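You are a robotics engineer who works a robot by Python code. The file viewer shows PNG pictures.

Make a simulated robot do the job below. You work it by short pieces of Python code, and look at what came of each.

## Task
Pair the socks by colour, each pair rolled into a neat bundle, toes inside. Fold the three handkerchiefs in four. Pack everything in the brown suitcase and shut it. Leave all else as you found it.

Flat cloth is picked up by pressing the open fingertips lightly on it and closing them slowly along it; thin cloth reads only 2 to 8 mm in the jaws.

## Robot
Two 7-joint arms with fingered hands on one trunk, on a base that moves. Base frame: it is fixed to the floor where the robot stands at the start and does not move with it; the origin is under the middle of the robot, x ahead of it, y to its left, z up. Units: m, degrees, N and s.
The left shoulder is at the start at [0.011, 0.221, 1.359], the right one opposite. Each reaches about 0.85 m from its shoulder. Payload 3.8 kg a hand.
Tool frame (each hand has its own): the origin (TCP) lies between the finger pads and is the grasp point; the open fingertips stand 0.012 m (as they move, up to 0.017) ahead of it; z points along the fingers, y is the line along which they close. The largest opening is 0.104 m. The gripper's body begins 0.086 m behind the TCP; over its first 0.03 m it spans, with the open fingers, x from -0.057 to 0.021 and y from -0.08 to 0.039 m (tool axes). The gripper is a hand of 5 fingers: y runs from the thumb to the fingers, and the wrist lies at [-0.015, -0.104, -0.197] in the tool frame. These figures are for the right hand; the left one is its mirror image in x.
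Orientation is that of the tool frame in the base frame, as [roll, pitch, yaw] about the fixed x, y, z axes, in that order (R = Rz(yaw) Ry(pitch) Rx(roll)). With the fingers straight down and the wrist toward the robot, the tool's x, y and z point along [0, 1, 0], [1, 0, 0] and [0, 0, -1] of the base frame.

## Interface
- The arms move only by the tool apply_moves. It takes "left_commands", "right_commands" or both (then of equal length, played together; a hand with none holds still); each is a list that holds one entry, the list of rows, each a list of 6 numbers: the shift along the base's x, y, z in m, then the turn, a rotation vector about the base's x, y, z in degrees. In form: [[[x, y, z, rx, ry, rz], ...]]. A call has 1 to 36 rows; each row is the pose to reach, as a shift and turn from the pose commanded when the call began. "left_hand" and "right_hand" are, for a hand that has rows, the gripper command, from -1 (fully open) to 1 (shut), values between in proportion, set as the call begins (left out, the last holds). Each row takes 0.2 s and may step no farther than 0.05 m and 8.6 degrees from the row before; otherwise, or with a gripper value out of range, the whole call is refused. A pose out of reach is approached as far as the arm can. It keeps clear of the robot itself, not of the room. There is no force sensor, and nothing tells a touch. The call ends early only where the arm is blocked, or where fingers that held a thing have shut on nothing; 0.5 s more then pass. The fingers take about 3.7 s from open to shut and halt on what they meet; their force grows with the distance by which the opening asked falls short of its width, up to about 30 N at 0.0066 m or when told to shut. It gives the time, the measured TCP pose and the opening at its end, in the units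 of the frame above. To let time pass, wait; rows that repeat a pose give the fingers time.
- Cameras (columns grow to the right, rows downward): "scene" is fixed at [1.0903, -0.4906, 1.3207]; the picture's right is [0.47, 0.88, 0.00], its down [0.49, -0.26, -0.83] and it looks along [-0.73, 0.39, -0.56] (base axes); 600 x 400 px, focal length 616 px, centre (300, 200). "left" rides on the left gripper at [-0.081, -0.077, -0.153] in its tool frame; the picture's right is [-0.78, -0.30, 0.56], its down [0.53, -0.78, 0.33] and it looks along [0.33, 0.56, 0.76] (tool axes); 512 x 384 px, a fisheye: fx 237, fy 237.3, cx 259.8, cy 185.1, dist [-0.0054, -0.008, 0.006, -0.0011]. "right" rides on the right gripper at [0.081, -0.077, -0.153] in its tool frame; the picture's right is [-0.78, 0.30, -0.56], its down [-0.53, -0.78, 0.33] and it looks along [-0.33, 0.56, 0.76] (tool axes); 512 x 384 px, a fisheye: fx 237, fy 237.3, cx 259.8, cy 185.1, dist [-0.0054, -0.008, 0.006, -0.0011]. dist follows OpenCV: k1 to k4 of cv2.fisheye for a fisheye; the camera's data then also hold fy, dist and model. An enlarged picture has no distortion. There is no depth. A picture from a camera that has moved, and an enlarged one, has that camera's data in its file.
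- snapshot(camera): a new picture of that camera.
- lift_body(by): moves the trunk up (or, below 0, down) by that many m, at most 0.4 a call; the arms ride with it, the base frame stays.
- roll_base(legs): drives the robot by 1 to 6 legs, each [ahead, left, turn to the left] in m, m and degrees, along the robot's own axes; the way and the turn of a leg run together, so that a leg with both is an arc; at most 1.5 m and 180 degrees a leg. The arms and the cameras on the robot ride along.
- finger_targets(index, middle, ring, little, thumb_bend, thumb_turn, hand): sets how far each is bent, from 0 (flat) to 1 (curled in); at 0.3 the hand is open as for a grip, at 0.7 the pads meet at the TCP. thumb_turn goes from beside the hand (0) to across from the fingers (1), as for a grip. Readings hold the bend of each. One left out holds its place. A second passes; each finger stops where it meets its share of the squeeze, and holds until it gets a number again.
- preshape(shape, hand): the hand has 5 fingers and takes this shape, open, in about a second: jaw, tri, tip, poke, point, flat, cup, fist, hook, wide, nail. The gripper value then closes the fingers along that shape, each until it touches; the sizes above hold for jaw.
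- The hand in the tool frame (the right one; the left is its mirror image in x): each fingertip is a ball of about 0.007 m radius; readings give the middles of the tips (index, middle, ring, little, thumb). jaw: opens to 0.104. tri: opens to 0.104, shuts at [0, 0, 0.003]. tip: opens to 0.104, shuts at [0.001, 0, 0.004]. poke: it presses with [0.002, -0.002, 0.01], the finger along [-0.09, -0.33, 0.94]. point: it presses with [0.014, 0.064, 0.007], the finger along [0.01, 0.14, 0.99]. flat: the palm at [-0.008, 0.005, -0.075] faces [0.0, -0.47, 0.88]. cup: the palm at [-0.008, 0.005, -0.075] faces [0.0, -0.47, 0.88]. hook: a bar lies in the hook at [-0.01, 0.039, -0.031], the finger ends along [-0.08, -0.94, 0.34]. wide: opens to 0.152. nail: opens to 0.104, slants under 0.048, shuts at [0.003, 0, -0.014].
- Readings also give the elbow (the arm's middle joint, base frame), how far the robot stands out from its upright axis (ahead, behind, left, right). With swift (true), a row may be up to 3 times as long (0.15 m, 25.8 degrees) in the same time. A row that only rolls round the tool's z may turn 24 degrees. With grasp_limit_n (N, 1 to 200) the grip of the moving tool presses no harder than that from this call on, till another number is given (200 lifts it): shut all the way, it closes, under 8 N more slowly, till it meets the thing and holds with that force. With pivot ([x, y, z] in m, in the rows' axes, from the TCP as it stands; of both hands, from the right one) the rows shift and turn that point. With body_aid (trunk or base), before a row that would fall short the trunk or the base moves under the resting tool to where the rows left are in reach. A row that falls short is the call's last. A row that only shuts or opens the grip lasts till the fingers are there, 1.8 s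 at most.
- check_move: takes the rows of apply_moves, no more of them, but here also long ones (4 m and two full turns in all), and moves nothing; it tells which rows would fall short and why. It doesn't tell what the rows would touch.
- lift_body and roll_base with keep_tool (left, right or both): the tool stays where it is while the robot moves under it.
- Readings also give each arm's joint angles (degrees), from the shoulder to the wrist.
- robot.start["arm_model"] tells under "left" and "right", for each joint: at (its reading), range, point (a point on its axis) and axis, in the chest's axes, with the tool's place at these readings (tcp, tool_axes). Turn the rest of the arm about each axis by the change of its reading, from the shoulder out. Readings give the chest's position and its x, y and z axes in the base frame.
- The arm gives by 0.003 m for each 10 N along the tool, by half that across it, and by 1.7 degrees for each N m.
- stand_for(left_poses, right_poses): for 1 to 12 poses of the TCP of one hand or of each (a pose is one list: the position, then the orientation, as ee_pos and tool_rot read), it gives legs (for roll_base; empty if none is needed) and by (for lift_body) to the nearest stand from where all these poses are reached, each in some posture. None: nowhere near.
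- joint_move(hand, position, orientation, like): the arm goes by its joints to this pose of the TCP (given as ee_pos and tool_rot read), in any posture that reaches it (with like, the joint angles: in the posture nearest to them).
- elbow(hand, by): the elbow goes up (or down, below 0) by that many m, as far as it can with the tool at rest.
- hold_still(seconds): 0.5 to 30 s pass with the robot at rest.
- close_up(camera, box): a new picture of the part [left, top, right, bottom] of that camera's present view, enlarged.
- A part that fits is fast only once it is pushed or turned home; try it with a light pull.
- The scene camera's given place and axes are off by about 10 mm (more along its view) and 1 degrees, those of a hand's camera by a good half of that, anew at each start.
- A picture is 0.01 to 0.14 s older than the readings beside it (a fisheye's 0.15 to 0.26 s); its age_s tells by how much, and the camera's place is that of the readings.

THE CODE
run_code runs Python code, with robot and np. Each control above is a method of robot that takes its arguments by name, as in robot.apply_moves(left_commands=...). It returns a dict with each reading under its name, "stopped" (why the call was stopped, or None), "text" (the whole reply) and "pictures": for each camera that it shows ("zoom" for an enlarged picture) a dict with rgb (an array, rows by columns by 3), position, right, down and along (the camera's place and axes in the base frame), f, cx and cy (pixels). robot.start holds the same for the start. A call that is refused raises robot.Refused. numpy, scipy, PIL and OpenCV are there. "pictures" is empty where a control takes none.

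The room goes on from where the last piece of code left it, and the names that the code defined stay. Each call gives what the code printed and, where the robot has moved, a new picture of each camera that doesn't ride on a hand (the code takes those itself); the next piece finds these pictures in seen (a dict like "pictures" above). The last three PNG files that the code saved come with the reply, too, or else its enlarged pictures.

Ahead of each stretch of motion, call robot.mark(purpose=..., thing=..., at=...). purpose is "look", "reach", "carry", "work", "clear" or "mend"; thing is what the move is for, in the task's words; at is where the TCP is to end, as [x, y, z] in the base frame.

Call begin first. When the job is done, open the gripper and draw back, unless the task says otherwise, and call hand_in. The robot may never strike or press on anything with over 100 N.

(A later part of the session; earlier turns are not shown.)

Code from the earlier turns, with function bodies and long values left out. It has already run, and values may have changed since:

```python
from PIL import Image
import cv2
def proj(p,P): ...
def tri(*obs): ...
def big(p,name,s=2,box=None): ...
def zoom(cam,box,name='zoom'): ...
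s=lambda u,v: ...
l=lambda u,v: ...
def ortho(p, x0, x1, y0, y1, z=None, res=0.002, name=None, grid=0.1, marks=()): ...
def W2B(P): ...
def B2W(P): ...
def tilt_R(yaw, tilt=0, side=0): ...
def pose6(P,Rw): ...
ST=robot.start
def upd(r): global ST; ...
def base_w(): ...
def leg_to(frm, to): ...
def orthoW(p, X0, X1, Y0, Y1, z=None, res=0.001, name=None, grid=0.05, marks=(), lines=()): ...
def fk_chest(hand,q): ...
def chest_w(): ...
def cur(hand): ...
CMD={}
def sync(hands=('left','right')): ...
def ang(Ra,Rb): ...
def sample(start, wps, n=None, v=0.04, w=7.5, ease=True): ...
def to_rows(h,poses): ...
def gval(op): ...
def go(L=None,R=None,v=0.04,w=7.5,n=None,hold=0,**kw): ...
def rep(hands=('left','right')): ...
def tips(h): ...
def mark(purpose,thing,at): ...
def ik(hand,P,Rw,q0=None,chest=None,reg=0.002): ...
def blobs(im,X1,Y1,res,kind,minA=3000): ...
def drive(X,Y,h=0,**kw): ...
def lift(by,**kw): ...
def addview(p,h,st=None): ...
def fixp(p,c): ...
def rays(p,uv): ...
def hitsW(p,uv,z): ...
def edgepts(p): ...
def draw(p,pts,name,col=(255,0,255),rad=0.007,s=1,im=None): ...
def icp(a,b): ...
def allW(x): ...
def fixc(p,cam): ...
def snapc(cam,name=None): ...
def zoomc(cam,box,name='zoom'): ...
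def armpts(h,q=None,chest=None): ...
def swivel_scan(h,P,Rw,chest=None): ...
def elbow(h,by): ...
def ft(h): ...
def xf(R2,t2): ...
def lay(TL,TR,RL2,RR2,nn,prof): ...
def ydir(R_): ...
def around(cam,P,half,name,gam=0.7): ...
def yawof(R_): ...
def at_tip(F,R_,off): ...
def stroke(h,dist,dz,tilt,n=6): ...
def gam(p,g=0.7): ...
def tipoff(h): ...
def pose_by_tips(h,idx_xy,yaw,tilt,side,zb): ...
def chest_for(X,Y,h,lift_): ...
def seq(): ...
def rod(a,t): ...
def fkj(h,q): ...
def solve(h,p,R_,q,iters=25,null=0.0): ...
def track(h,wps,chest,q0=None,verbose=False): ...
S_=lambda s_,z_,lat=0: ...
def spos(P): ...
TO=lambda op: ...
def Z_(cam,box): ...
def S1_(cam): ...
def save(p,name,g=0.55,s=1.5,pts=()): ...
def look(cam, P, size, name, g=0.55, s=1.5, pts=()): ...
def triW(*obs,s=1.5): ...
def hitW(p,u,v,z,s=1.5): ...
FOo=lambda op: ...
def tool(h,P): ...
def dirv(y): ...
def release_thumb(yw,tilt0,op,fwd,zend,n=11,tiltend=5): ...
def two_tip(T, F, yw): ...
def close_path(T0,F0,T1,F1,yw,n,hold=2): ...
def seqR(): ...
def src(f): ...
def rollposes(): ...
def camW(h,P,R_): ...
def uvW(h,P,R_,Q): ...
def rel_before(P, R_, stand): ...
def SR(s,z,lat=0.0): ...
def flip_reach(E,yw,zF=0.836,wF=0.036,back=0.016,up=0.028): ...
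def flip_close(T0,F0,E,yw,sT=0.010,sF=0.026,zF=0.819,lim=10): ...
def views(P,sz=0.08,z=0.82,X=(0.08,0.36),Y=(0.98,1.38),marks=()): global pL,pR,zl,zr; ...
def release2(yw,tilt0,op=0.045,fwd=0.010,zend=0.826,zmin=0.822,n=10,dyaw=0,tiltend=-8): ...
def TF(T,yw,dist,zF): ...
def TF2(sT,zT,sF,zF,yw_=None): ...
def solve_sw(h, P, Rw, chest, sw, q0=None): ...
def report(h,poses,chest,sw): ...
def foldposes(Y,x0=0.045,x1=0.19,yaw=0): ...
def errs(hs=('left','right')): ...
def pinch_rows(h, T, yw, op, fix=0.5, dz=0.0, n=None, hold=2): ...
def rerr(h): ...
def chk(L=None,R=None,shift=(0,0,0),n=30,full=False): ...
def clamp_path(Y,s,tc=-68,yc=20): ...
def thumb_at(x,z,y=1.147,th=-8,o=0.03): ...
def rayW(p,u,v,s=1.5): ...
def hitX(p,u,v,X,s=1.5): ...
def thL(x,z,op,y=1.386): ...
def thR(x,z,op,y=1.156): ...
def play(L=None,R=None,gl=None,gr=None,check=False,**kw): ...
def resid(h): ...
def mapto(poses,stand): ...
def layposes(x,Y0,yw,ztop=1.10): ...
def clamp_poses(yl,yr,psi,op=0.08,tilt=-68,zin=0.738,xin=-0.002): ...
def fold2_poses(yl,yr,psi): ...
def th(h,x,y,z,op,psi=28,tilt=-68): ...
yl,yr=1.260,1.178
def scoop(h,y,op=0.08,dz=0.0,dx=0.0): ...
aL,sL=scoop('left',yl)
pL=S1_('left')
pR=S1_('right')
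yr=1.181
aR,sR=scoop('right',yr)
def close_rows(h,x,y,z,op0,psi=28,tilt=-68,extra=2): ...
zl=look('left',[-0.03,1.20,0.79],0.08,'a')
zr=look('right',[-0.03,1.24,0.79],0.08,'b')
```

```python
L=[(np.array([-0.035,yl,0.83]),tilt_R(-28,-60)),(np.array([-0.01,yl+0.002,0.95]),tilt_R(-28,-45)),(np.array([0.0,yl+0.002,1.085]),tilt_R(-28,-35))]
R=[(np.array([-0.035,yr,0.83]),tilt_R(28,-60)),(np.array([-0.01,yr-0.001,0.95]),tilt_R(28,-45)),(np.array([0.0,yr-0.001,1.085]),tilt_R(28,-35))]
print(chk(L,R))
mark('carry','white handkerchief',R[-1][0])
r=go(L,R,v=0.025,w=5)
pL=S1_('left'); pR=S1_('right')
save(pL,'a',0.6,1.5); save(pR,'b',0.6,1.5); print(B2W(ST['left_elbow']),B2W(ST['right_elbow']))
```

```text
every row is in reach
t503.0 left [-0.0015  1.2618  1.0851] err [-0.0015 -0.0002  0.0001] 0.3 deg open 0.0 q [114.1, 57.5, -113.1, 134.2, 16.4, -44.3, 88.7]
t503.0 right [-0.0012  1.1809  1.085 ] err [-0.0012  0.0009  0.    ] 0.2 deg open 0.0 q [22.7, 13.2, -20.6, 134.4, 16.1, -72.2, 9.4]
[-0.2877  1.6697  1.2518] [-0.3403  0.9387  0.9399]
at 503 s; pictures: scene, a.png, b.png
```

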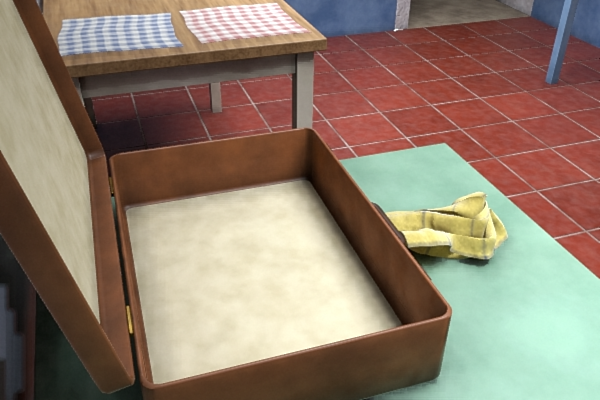

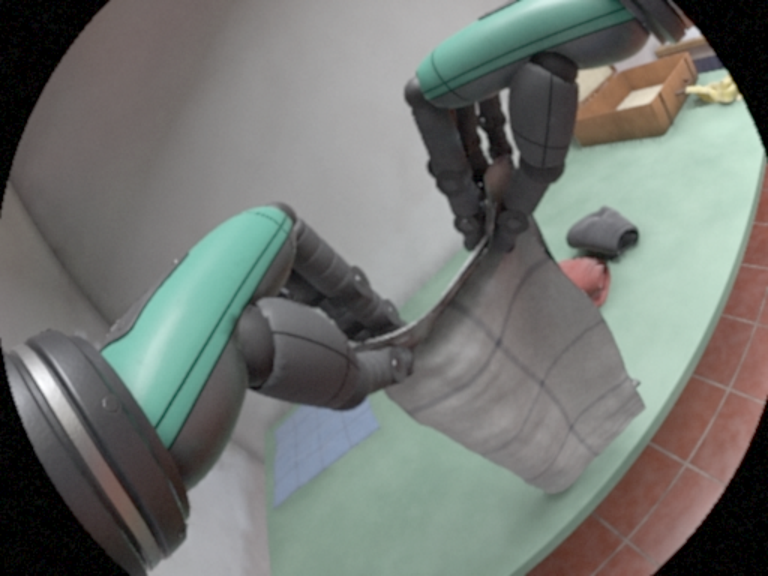

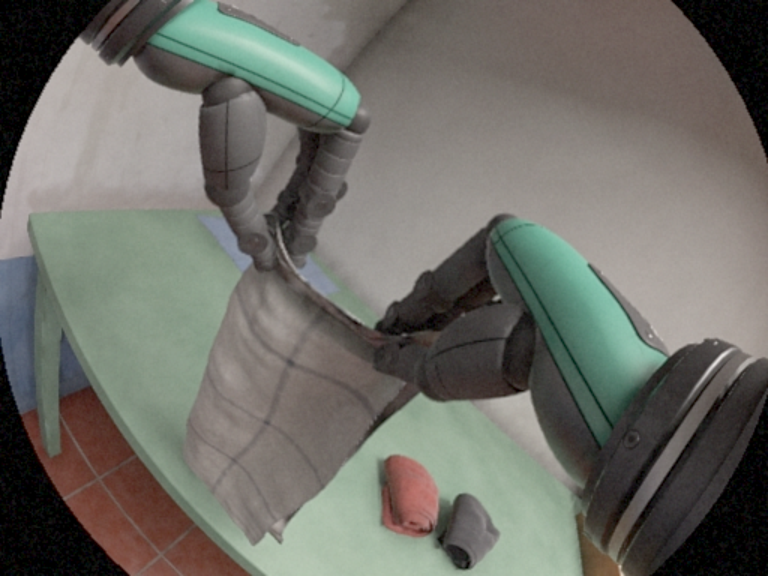

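```python
zl=look('left',[0.01,1.22,0.87],0.11,'a'); zr=look('right',[0.01,1.22,0.87],0.11,'b')
```

```text
at 504 s; pictures: a.png, b.png
```

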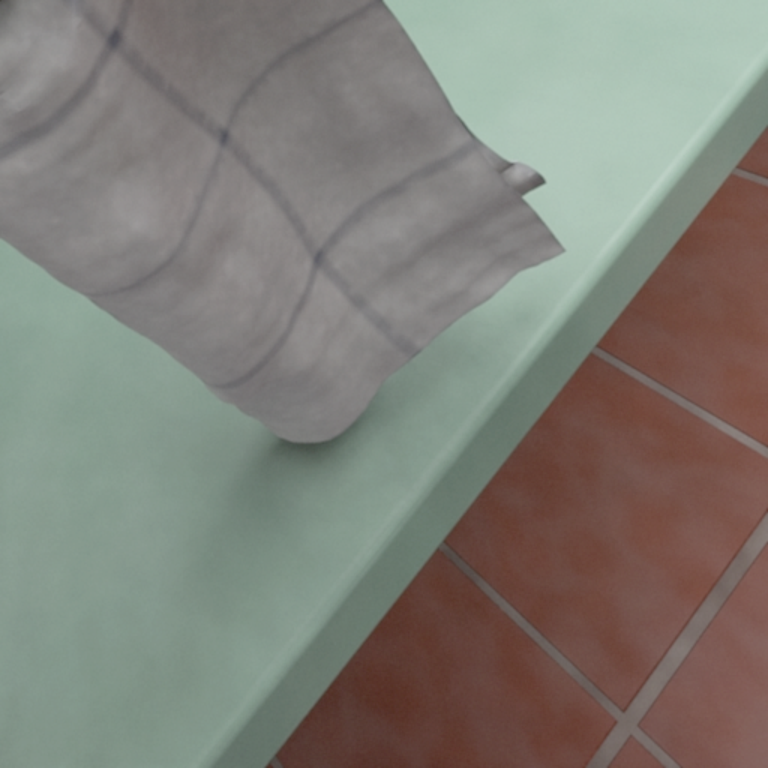

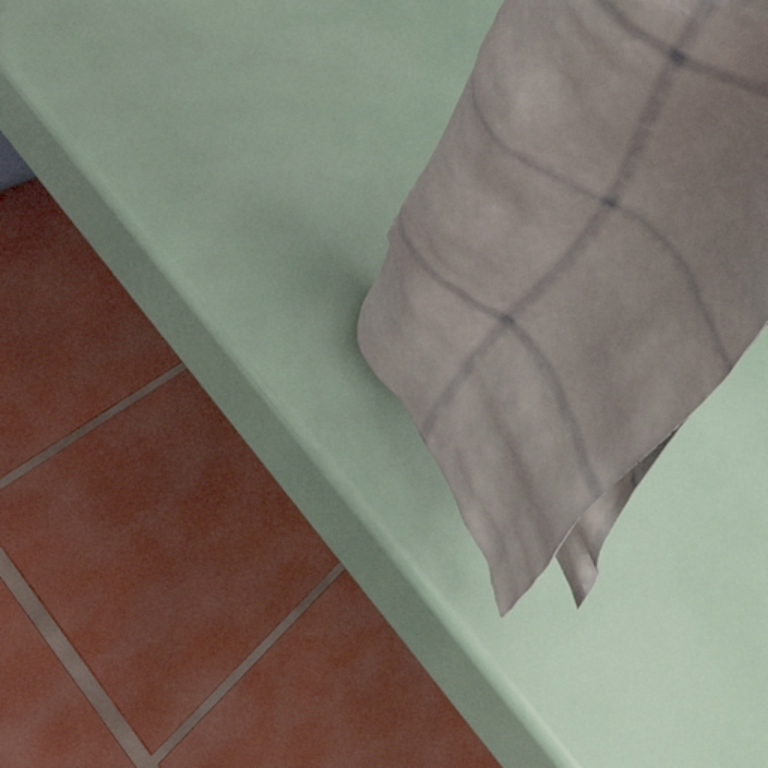

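```python
for nm,a,b in [('inner corner',(565,251),(502,617)),('outer corner',(546,183),(579,608)),('bottom mid',(420,353),(424,440)),('q3',(319,259),(507,319)),('c',(225,136),(610,202)),('q1',(115,39),(678,56)),('q3 open edge',(477,141),(603,494)),('fold corner',(305,443),(359,335)),('q3 fold',(220,388),(399,226))]:
    print(nm,triW((zl,*a),(zr,*b)))
```

```text
inner corner (array([-0.0137,  1.1347,  0.8212]), array([0.0004, 0.0004]))
outer corner (array([0.001 , 1.115 , 0.8274]), array([0.0007, 0.0007]))
bottom mid (array([0.0038, 1.1981, 0.8143]), array([0.0006, 0.0006]))
q3 (array([0.0092, 1.2054, 0.8848]), array([0.0007, 0.0007]))
c (array([0.0089, 1.2052, 0.9592]), array([0.0007, 0.0007]))
q1 (array([-0.002 ,  1.2171,  1.0279]), array([0.0011, 0.0011]))
q3 open edge (array([-0.0123,  1.1422,  0.8983]), array([0.001, 0.001]))
fold corner (array([0.0328, 1.2538, 0.773 ]), array([0.0015, 0.0015]))
q3 fold (array([0.0208, 1.2642, 0.8579]), array([0.001, 0.001]))
at 504 s; pictures: none, as the robot has not moved
```

```python
mark('carry','white handkerchief',[-0.045,0.88,1.085])
r=drive(-0.535,0.915,0); print(r.get('stopped'))
pL=S1_('left'); pR=S1_('right')
save(pL,'a',0.6,1.5); save(pR,'b',0.6,1.5)
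```

```text
base [-0.5359  0.9182  0.1   ]
t506.8 left [-0.0439  0.9626  1.0851] err [0. 0. 0.] 0.0 deg open 0.0 q [114.1, 57.4, -113.0, 134.1, 16.4, -44.4, 88.7]
t506.8 right [-0.0445  0.8819  1.0853] err [0. 0. 0.] 0.0 deg open 0.0 q [22.8, 13.1, -20.6, 134.4, 16.2, -72.2, 9.4]
None
at 507 s; pictures: scene, a.png, b.png
```

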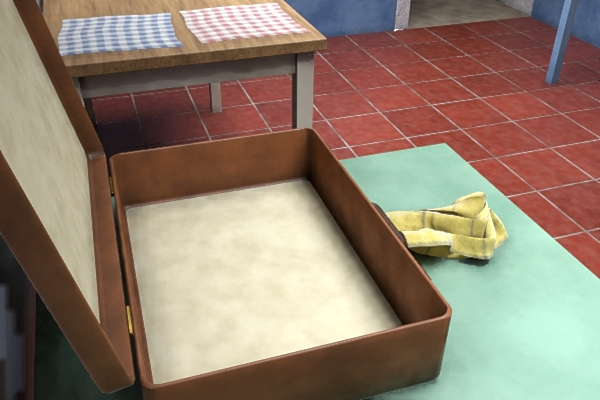

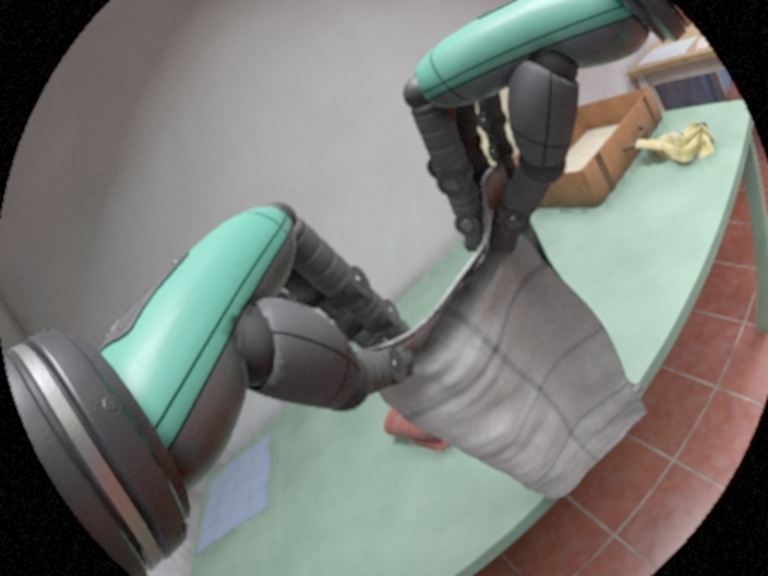

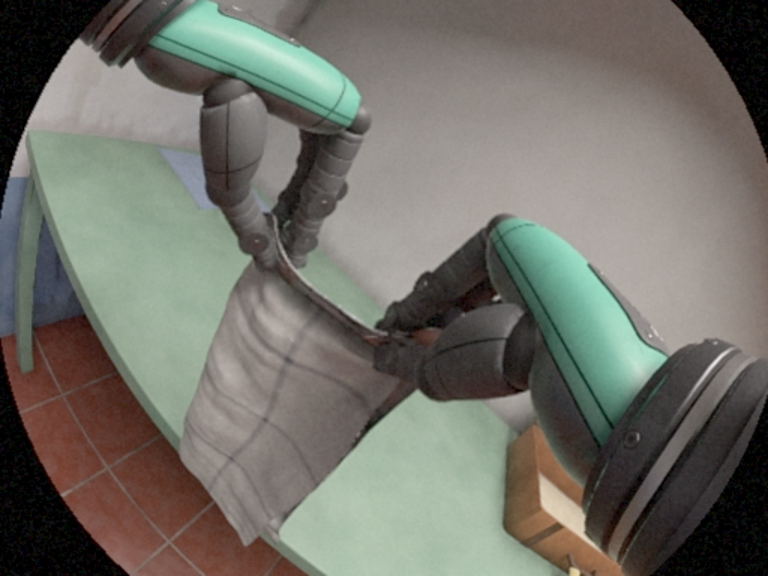

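```python
yl,yr=0.9626,0.8812
path=[(-0.055,1.055,-35),(-0.048,1.022,-35),(0.03,1.015,-32),(0.08,0.988,-30),(0.103,0.955,-28),(0.10,0.925,-28)]
L=[(np.array([x,yl,z+0.003]),tilt_R(-28,t)) for x,z,t in path]; R=[(np.array([x,yr,z-0.003]),tilt_R(28,t)) for x,z,t in path]
print(chk(L,R))
mark('work','white handkerchief',R[-1][0])
r=go(L,R,v=0.015,w=5)
pL=S1_('left'); pR=S1_('right')
save(pL,'a',0.6,1.5); save(pR,'b',0.6,1.5)
```

```text
every row is in reach
t512.6 left [0.0995 0.9593 0.9281] err [-0.0005 -0.0033  0.0001] 0.3 deg open 0.0 q [94.8, 35.9, -114.9, 91.4, 5.5, -24.7, 95.8]
t512.6 right [0.0997 0.8798 0.9218] err [-0.0003 -0.0014 -0.0002] 0.5 deg open 0.0 q [32.5, 13.9, -27.0, 90.8, 25.1, -43.8, 0.2]
at 513 s; pictures: scene, a.png, b.png
```

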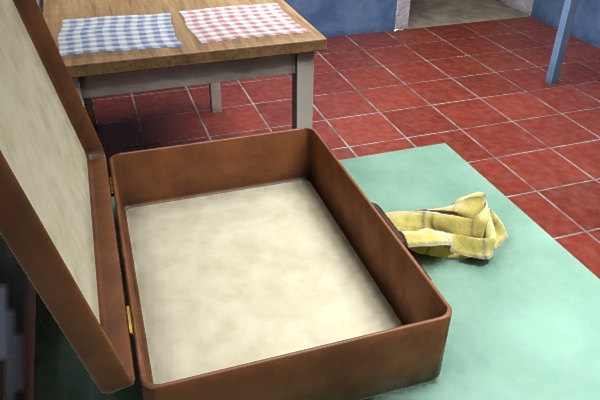

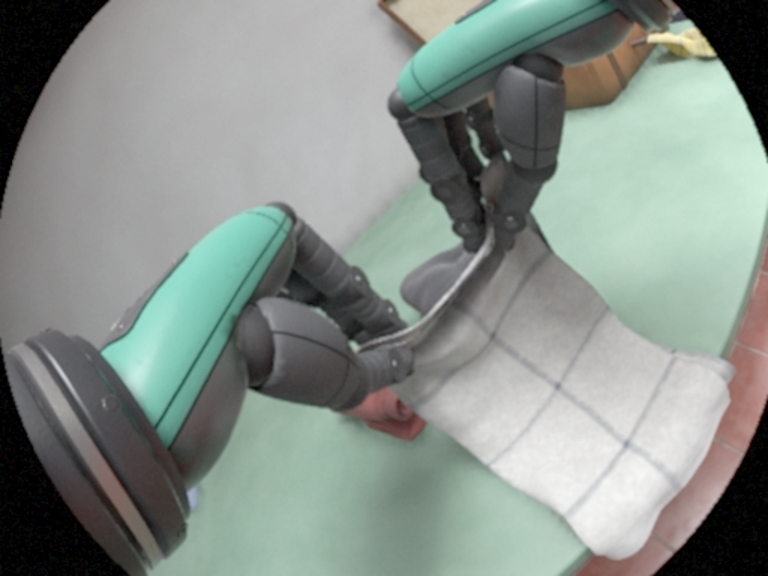

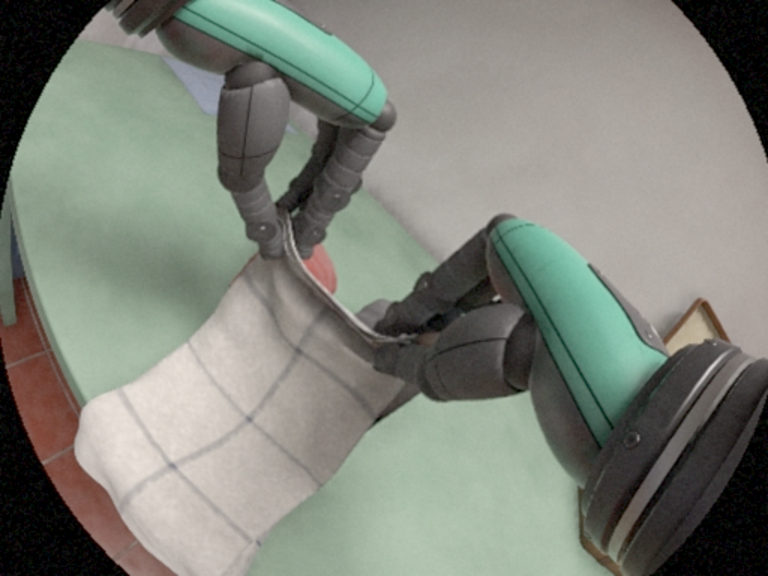

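```python
for nm,a,b in [('q3',(627,444),(173,466)),('c',(558,386),(249,419)),('q1',(492,336),(298,350)),('q3 open',(673,351),(259,542)),('q3 fold',(563,517),(120,390)),('c fold',(489,467),(187,340)),('c open',(609,308),(322,486))]:
    print(nm,triW((pL,*a),(pR,*b)))
orthoW(gam(pL,0.6),-0.08,0.2,0.78,1.06,z=0.808,res=0.0005,name='a',grid=0.025)
orthoW(gam(pR,0.6),-0.08,0.2,0.78,1.06,z=0.808,res=0.0005,name='b',grid=0.025)
```

```text
q3 (array([0.0133, 0.9131, 0.7969]), array([0.0002, 0.0002]))
c (array([0.0796, 0.9076, 0.8062]), array([0.0006, 0.0006]))
q1 (array([0.1011, 0.9172, 0.8692]), array([0.0008, 0.0008]))
q3 open (array([0.0223, 0.8425, 0.7956]), array([0.0005, 0.0005]))
q3 fold (array([0.0128, 0.9716, 0.7996]), array([0.0008, 0.0008]))
c fold (array([0.0783, 0.9814, 0.8062]), array([0., 0.]))
c open (array([0.0799, 0.8392, 0.8134]), array([0., 0.]))
at 513 s; pictures: a.png, b.png
```

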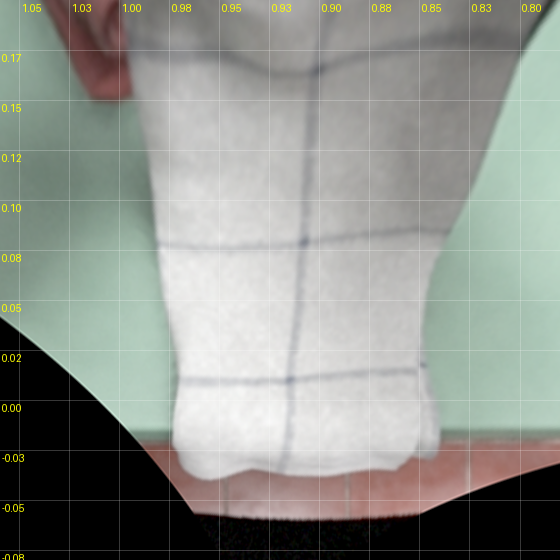

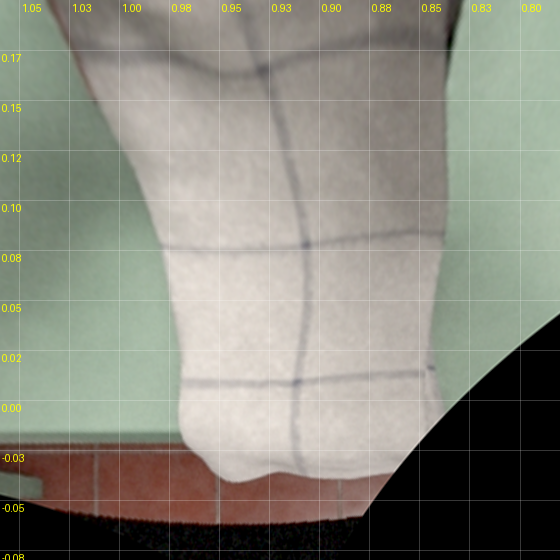

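```python
yl,yr=0.957,0.8755
path=[(0.05,0.915,-34),(0.0,0.882,-44),(-0.031,0.830,-55)]
L=[(np.array([x,yl,z]),tilt_R(-28,t)) for x,z,t in path]; R=[(np.array([x+0.002,yr,z]),tilt_R(28,t)) for x,z,t in path]
print(chk(L,R))
mark('work','white handkerchief',R[-1][0])
r=go(L,R,v=0.015,w=5)
pL=S1_('left'); pR=S1_('right')
zl=look('left',[-0.02,0.90,0.80],0.09,'a'); zr=look('right',[-0.02,0.93,0.80],0.09,'b')
```

```text
every row is in reach
t516.5 left [-0.0307  0.9557  0.831 ] err [ 0.0003 -0.0013  0.001 ] 0.2 deg open 0.0 q [54.9, 43.4, -103.5, 98.5, -72.2, -52.9, 133.7]
t516.5 right [-0.0294  0.875   0.83  ] err [-0.0004 -0.0005  0.    ] 0.2 deg open 0.0 q [-1.8, 19.3, -26.6, 98.4, 15.4, 8.4, -1.3]
at 517 s; pictures: scene, a.png, b.png
```

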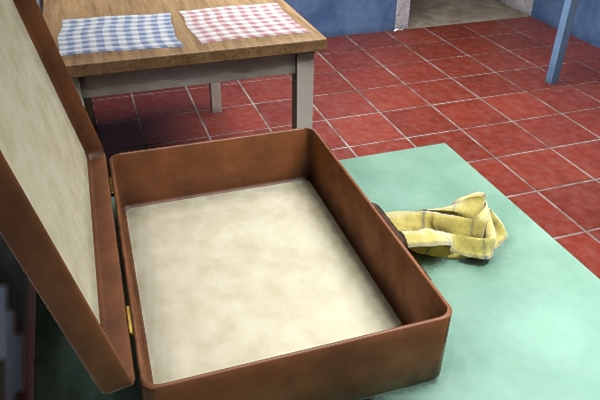

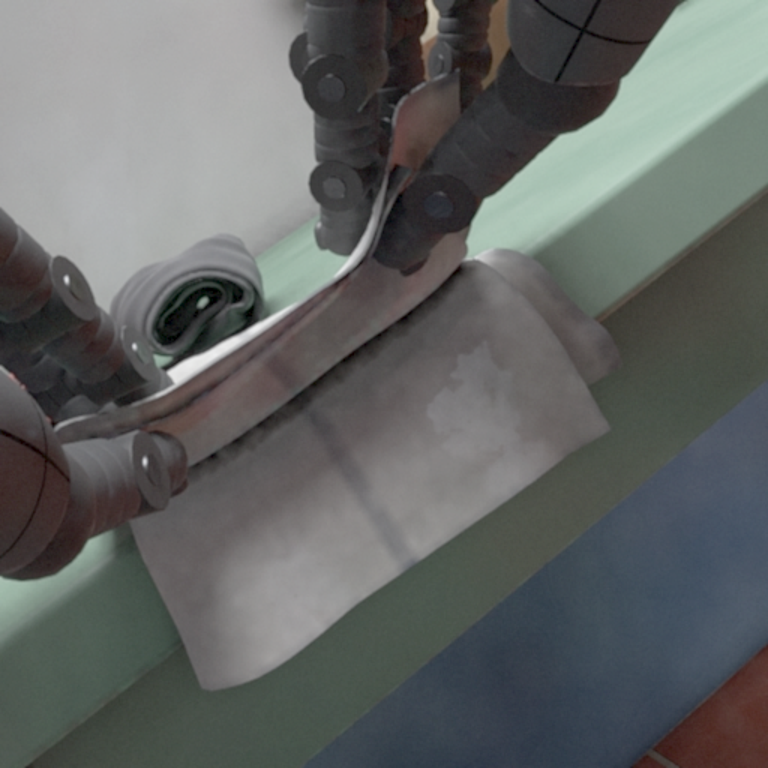

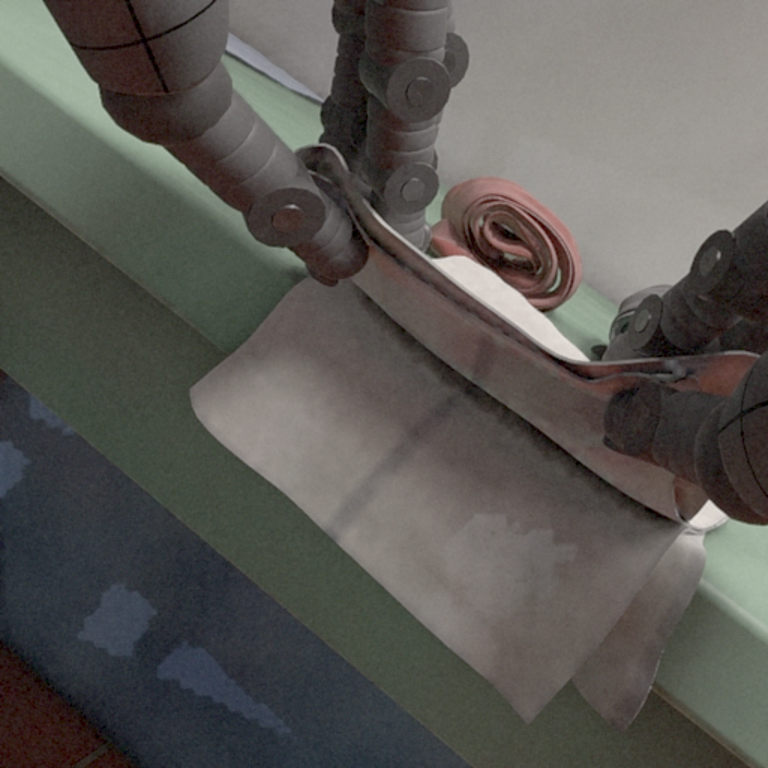

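```python
for nm,a,b in [('low mid',(412,565),(333,535)),('low open corner',(609,428),(531,722)),('low outer corner',(620,360),(625,731)),('low fold corner',(203,686),(191,392)),('line at contact',(308,398),(475,385)),('held mid',(262,350),(497,330))]:
    print(nm,triW((zl,*a),(zr,*b)))
```

```text
low mid (array([-0.0283,  0.9204,  0.7546]), array([0.0003, 0.0003]))
low open corner (array([-0.0255,  0.853 ,  0.7483]), array([0.0002, 0.0002]))
low outer corner (array([-0.0139,  0.8313,  0.7553]), array([0.0002, 0.0002]))
low fold corner (array([-0.0162,  0.9812,  0.7559]), array([0.0012, 0.0012]))
line at contact (array([-0.0147,  0.915 ,  0.8021]), array([0.0014, 0.0014]))
held mid (array([-0.0158,  0.9182,  0.8191]), array([0.0003, 0.0003]))
at 517 s; pictures: none, as the robot has not moved
```

```python
yl,yr=0.9585,0.877
def both(path,yl,yr,psi=28,dy=None):
    dy=dy or [0]*len(path)
    return ([(np.array([x,yl+d,z]),tilt_R(-psi,t)) for (x,z,t),d in zip(path,dy)],[(np.array([x,yr-d,z]),tilt_R(psi,t)) for (x,z,t),d in zip(path,dy)])
L,R=both([(-0.040,0.822,-55)],yl,yr)
L2,R2=both([(-0.050,0.808,-52),(-0.072,0.795,-48),(-0.095,0.81,-48)],yl,yr,dy=[0.002,0.006,0.012])
print(chk(L+L2,R+R2))
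r=go(L,R,v=0.008)
mark('clear','white handkerchief',R2[-1][0])
r=play([CMD['left']]*2,[CMD['right']]*2,gl=gval(0.024),gr=gval(0.024))
r=go(L2,R2,v=0.012)
pL=S1_('left'); pR=S1_('right')
zl=look('left',[-0.01,0.90,0.79],0.10,'a'); zr=look('right',[-0.01,0.93,0.79],0.10,'b')
```

```text
every row is in reach
t517.3 left [-0.0397  0.9574  0.8229] err [ 0.0003 -0.0011  0.0009] 0.2 deg open 0.0 q [53.7, 43.5, -104.0, 98.4, -73.5, -54.0, 134.1]
t517.3 right [-0.0406  0.8765  0.8228] err [-0.0006 -0.0005  0.0008] 0.2 deg open 0.0 q [-3.6, 19.0, -26.6, 98.6, 14.9, 9.7, -1.9]
t518.5 left [-0.0395  0.9574  0.823 ] err [ 0.0005 -0.0011  0.001 ] 0.2 deg open 0.0249 q [53.7, 43.5, -104.0, 98.5, -73.5, -54.0, 134.1]
t518.5 right [-0.0405  0.8763  0.8228] err [-0.0005 -0.0007  0.0008] 0.1 deg open 0.0238 q [-3.6, 19.1, -26.6, 98.6, 15.0, 9.6, -1.9]
t520.4 left [-0.0949  0.9693  0.8107] err [ 0.0001 -0.0012  0.0007] 0.2 deg open 0.0249 q [52.3, 49.6, -106.5, 109.2, -67.5, -54.1, 125.5]
t520.4 right [-0.095   0.8639  0.8108] err [ 0.     -0.0011  0.0008] 0.3 deg open 0.0238 q [-14.5, 21.0, -23.3, 109.1, 14.0, 2.5, -3.5]
at 521 s; pictures: scene, a.png, b.png
```

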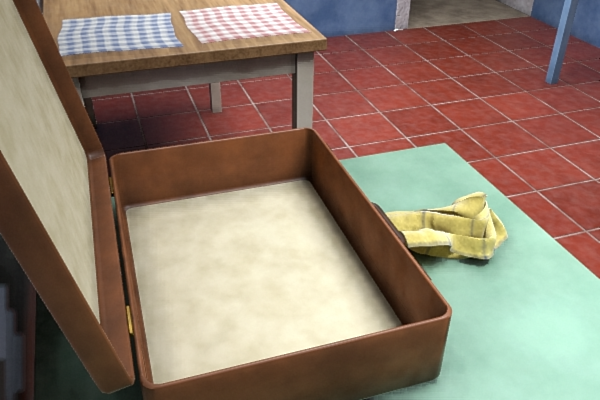

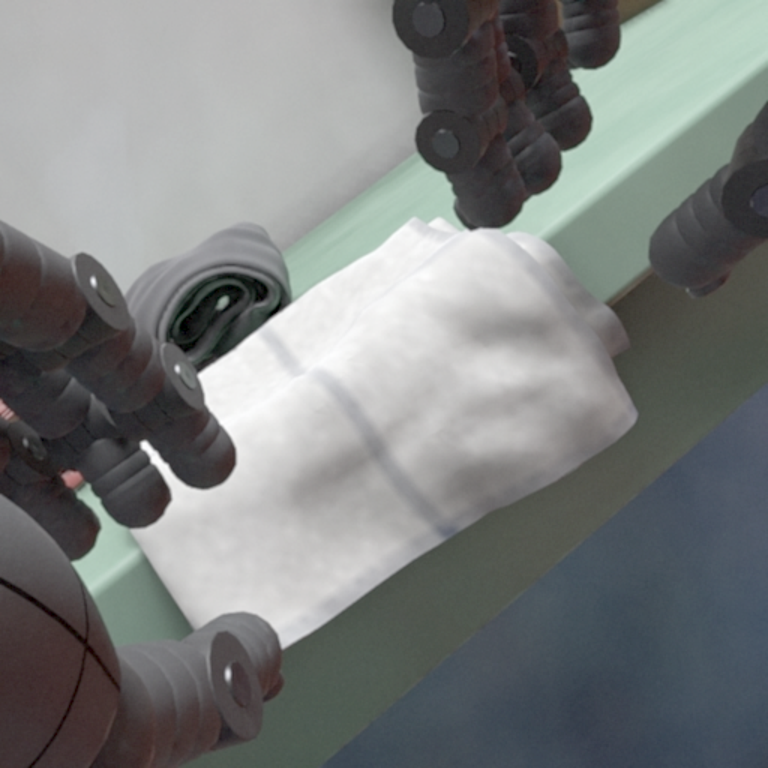

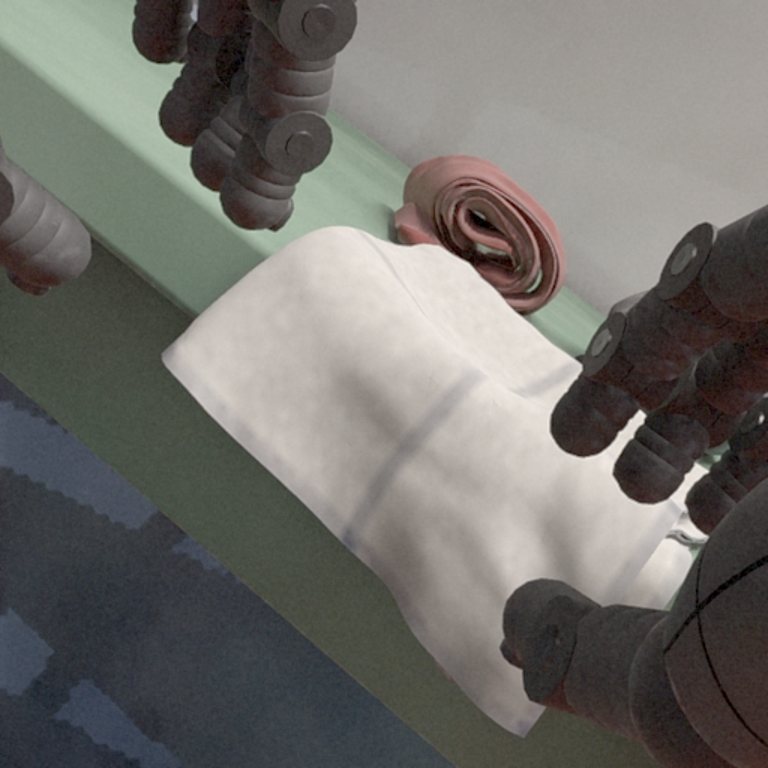

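```python
print('top mid',triW((zl,450,533),(zr,350,541)),'top corner',triW((zl,638,418),(zr,524,737)))
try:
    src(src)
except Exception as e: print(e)
import linecache
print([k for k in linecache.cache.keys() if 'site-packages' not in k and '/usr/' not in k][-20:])
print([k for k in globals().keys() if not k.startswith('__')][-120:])
```

```text
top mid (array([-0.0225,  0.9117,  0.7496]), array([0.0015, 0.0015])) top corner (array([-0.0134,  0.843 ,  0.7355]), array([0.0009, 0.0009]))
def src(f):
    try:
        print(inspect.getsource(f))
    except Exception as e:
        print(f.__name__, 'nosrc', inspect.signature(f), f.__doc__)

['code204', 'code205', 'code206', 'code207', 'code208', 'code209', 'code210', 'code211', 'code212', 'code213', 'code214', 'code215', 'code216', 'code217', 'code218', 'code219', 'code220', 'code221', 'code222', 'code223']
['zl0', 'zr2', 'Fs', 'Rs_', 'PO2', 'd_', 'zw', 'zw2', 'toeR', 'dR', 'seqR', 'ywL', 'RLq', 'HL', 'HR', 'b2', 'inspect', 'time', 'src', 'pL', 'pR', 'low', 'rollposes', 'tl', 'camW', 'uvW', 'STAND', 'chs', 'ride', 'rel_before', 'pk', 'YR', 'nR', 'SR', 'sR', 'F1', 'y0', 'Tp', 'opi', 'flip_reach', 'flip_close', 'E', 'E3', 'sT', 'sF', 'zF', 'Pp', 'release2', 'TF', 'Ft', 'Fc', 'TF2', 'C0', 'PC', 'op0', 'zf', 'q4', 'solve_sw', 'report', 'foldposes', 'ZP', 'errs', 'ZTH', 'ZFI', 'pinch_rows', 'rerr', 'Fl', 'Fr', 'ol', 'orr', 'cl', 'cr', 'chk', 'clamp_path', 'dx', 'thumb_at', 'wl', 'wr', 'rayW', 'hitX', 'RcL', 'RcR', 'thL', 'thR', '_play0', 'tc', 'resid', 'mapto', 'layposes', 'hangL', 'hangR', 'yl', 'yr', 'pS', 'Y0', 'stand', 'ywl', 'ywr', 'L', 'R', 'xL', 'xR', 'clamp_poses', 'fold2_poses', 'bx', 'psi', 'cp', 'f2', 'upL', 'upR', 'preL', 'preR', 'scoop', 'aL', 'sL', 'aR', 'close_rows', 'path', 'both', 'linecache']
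at 521 s; pictures: none, as the robot has not moved
```

```python
stand=(-0.23,1.25,0)
aL=(np.array([0.385,1.61,0.87]),tilt_R(-3,0)); aR=(np.array([0.385,1.40,0.87]),tilt_R(20,0))
dn=lambda p,dx=0,dy=0,dz=0:(p[0]+np.array([dx,dy,dz]),p[1])
upL=[(np.array([-0.10,1.0,0.87]),tilt_R(-22,-35))]; upR=[(np.array([-0.10,0.87,0.87]),tilt_R(26,-35))]
L=upL+mapto([aL,dn(aL,0,0,-0.062),dn(aL,-0.15,-0.24,-0.062)],stand); R=upR+mapto([aR,dn(aR,0,0,-0.066),dn(aR,-0.15,-0.24,-0.066)],stand)
print(chk(L,R,n=36))
print(B2W(ST['left_elbow']),B2W(ST['right_elbow']),ST['stands out'],chest_w())
for sw in (0,20,40,60,90):
    print(sw,solve_sw('left',*dn(aL,0,0,-0.062),chest_for(-0.23,1.25,0,-0.15),sw),solve_sw('left',*dn(aL,-0.15,-0.24,-0.062),chest_for(-0.23,1.25,0,-0.15),sw))
```

```text
every row is in reach
[-0.351   1.3429  1.0549] [-0.5661  0.6037  0.934 ] [0.48, 0.37, 0.5, 0.38] (array([-0.5406,  0.9179,  1.2072]), array([[ 0.9964, -0.0007,  0.0845],
       [ 0.0008,  1.    ,  0.0001],
       [-0.0846,  0.    ,  0.9964]]))
0 (array([-0.0285,  1.5266,  0.9693]), np.float64(62.208510227950036), np.float64(0.5408177242460961)) (array([-0.1748,  1.4661,  0.912 ]), np.float64(70.30891833774116), np.float64(0.39125630133240047))
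20 (array([-0.042 ,  1.5776,  0.978 ]), np.float64(58.898579150915566), np.float64(0.5408177242460961)) (array([-0.1478,  1.5444,  0.9245]), np.float64(70.97786953508013), np.float64(0.39125630133240047))
40 (array([-0.0473,  1.6247,  1.0028]), np.float64(53.75440935132426), np.float64(0.5408177242460961)) (array([-0.1096,  1.6098,  0.9606]), np.float64(69.47126081271568), np.float64(0.39125630133240047))
60 (array([-0.0439,  1.6622,  1.0409]), np.float64(47.05271171686225), np.float64(0.5408177242460961)) (array([-0.0649,  1.6542,  1.0157]), np.float64(65.90845644974375), np.float64(0.39125630133240047))
90 (array([-0.0234,  1.6908,  1.1125]), np.float64(34.78140678848733), np.float64(0.5408177242460961)) (array([0.0026, 1.6708, 1.1195]), np.float64(57.32542035511653), np.float64(0.39125630133240047))
at 521 s; pictures: scene
```

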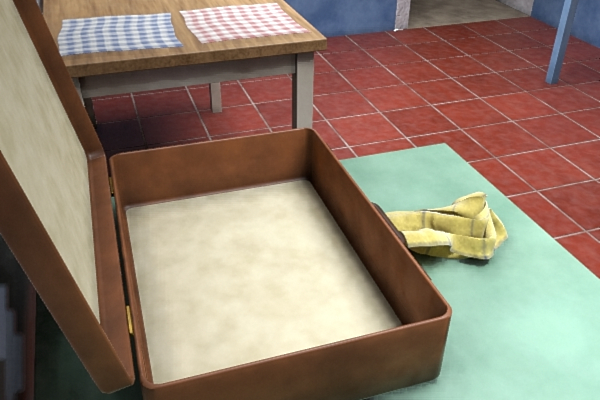

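```python
mark('reach','blue handkerchief',aR[0])
r=go(upL+mapto([dn(aL,0,0,0.01)],stand),upR+mapto([dn(aR,0,0,0.01)],stand),v=0.04,gl=gval(0.055),gr=gval(0.055),grasp_limit_n=200)
print(B2W(ST['left_elbow']),B2W(ST['right_elbow']),ST['stands out'])
pL=S1_('left'); pR=S1_('right')
save(pL,'a',0.6,1.5); save(pR,'b',0.6,1.5)
orthoW(gam(pR,0.6),-0.08,0.2,0.78,1.06,z=0.81,res=0.0005,name='c',grid=0.025)
```

```text
t524.1 left [0.0785 1.2778 0.8811] err [ 0.     -0.0012  0.0011] 0.2 deg open 0.0531 q [97.5, 57.6, -115.3, 78.5, 78.5, -33.4, 28.3]
t524.1 right [0.0791 1.0685 0.8805] err [ 0.0004 -0.0005  0.0005] 0.2 deg open 0.0545 q [65.1, -13.8, -55.9, 43.9, 22.9, -60.8, 31.1]
[-0.3223  1.3716  1.1999] [-0.2512  0.7906  1.0811] [0.69, 0.37, 0.52, 0.34]
at 524 s; pictures: scene, a.png, b.png, c.png
```

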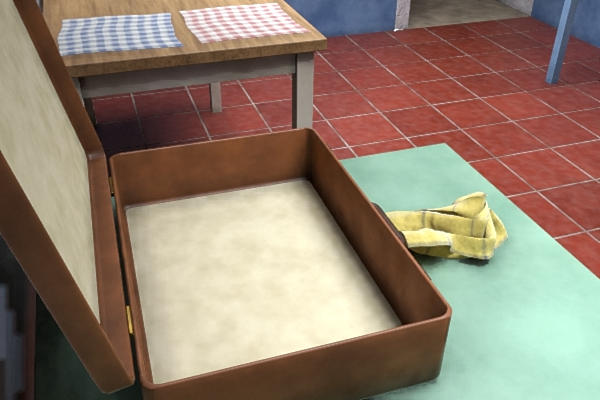

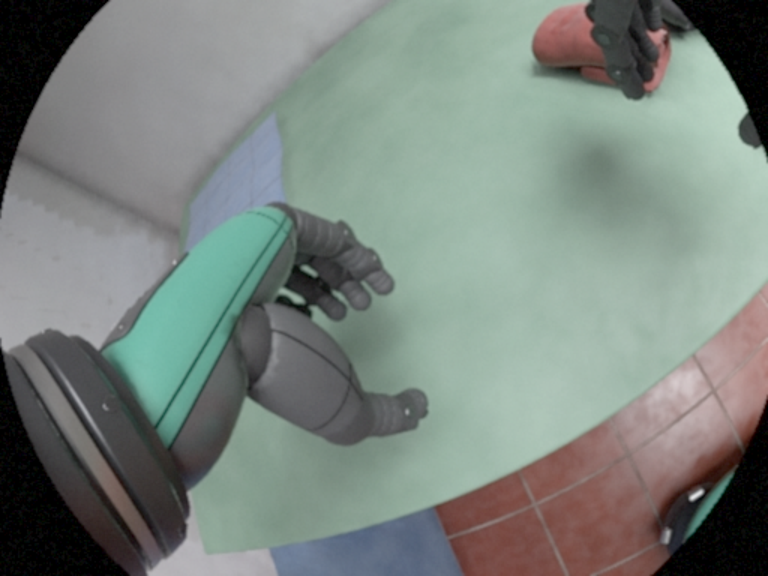

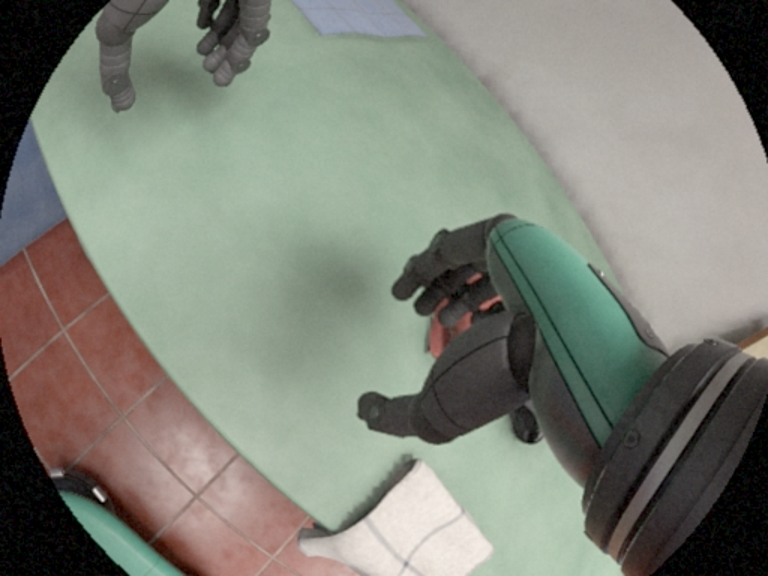

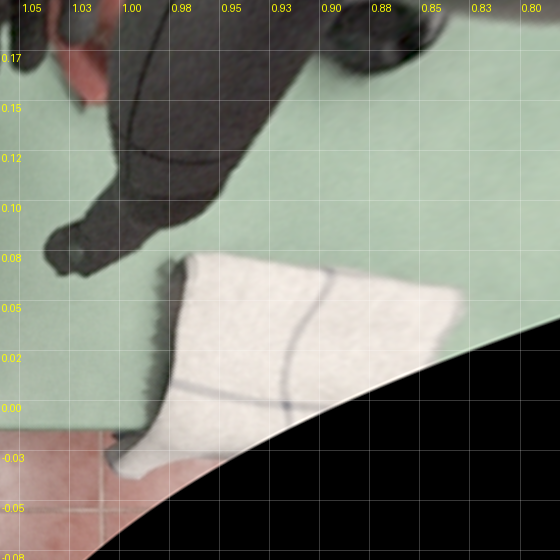

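```python
z0=look('right',[0.01,0.93,0.80],0.09,'a')
upd(robot.hold_still(seconds=8))
z1=look('right',[0.01,0.93,0.80],0.09,'b')
g0=cv2.cvtColor(z0['rgb'],cv2.COLOR_RGB2GRAY); g1=cv2.cvtColor(z1['rgb'],cv2.COLOR_RGB2GRAY)
d=cv2.GaussianBlur(g1.astype(np.float32),(0,0),1.5)-cv2.GaussianBlur(g0.astype(np.float32),(0,0),1.5)
Image.fromarray(np.clip(128+3*d,0,255).astype(np.uint8)).save('c.png')
```

```text
at 532 s; pictures: scene, a.png, b.png, c.png
```

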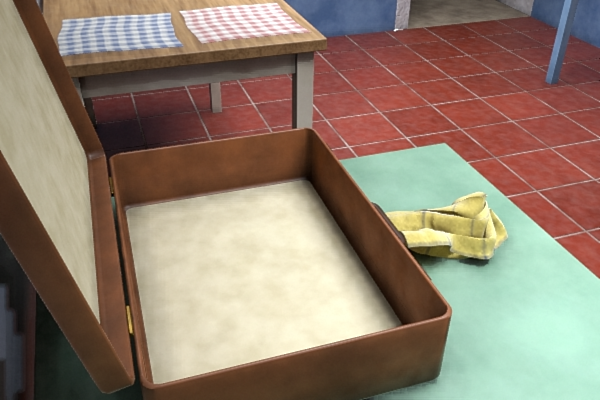

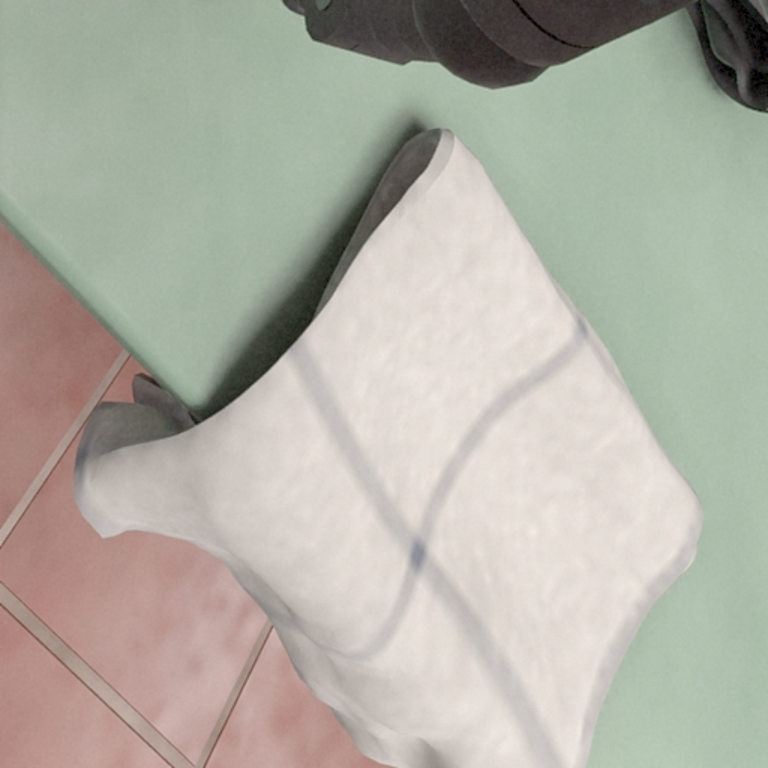

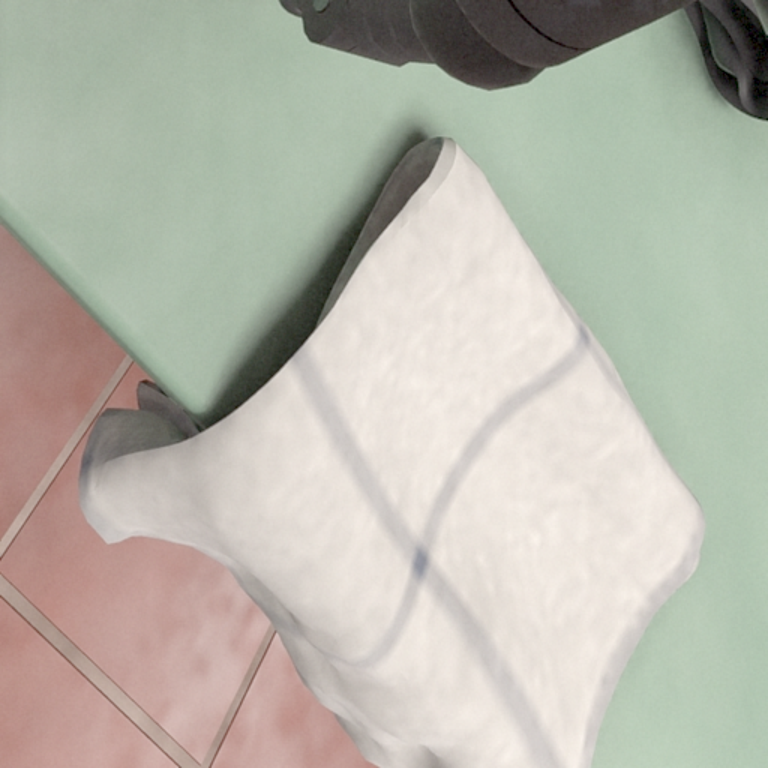

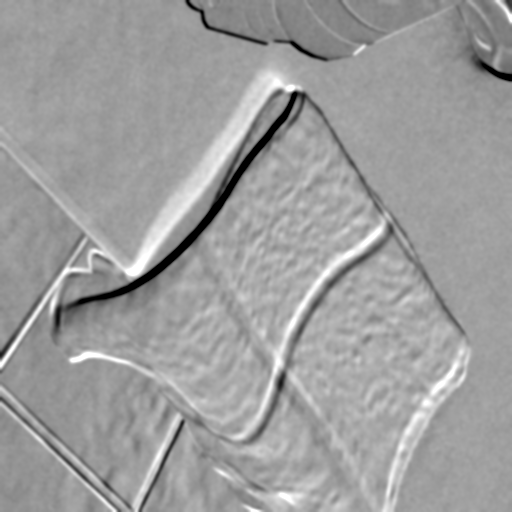

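```python
elbow('left',-0.17); print(ST['stands out']); sync()
if ST['stands out'][2]<0.495:
    r=drive(*stand); print(r.get('stopped'))
    print(B2W(ST['left_elbow']),B2W(ST['right_elbow']),ST['stands out'])
    pL=S1_('left'); pR=S1_('right')
    orthoW(gam(pR,0.7),0.28,0.70,1.32,1.74,z=0.8015,res=0.0006,name='a',grid=0.025)
    orthoW(gam(pL,0.7),0.28,0.70,1.32,1.74,z=0.8015,res=0.0006,name='b',grid=0.025)
```

```text
left elbow [-0.3503  1.3207  1.0292] [38.8, 40.4, -20.0, 78.9, 42.2, -65.5, 5.1]
[0.69, 0.37, 0.48, 0.34]
base [-0.2265  1.259  -0.2   ]
t538.2 left [0.3896 1.6126 0.8801] err [0. 0. 0.] 0.0 deg open 0.0531 q [38.9, 40.4, -20.2, 78.9, 42.2, -65.5, 5.2]
t538.2 right [0.3888 1.4032 0.8799] err [0. 0. 0.] 0.0 deg open 0.0545 q [64.9, -13.5, -55.8, 44.9, 22.7, -61.1, 31.2]
None
[-0.0388  1.6567  1.029 ] [0.0578 1.1245 1.0789] [0.69, 0.39, 0.48, 0.33]
at 538 s; pictures: scene, a.png, b.png
```

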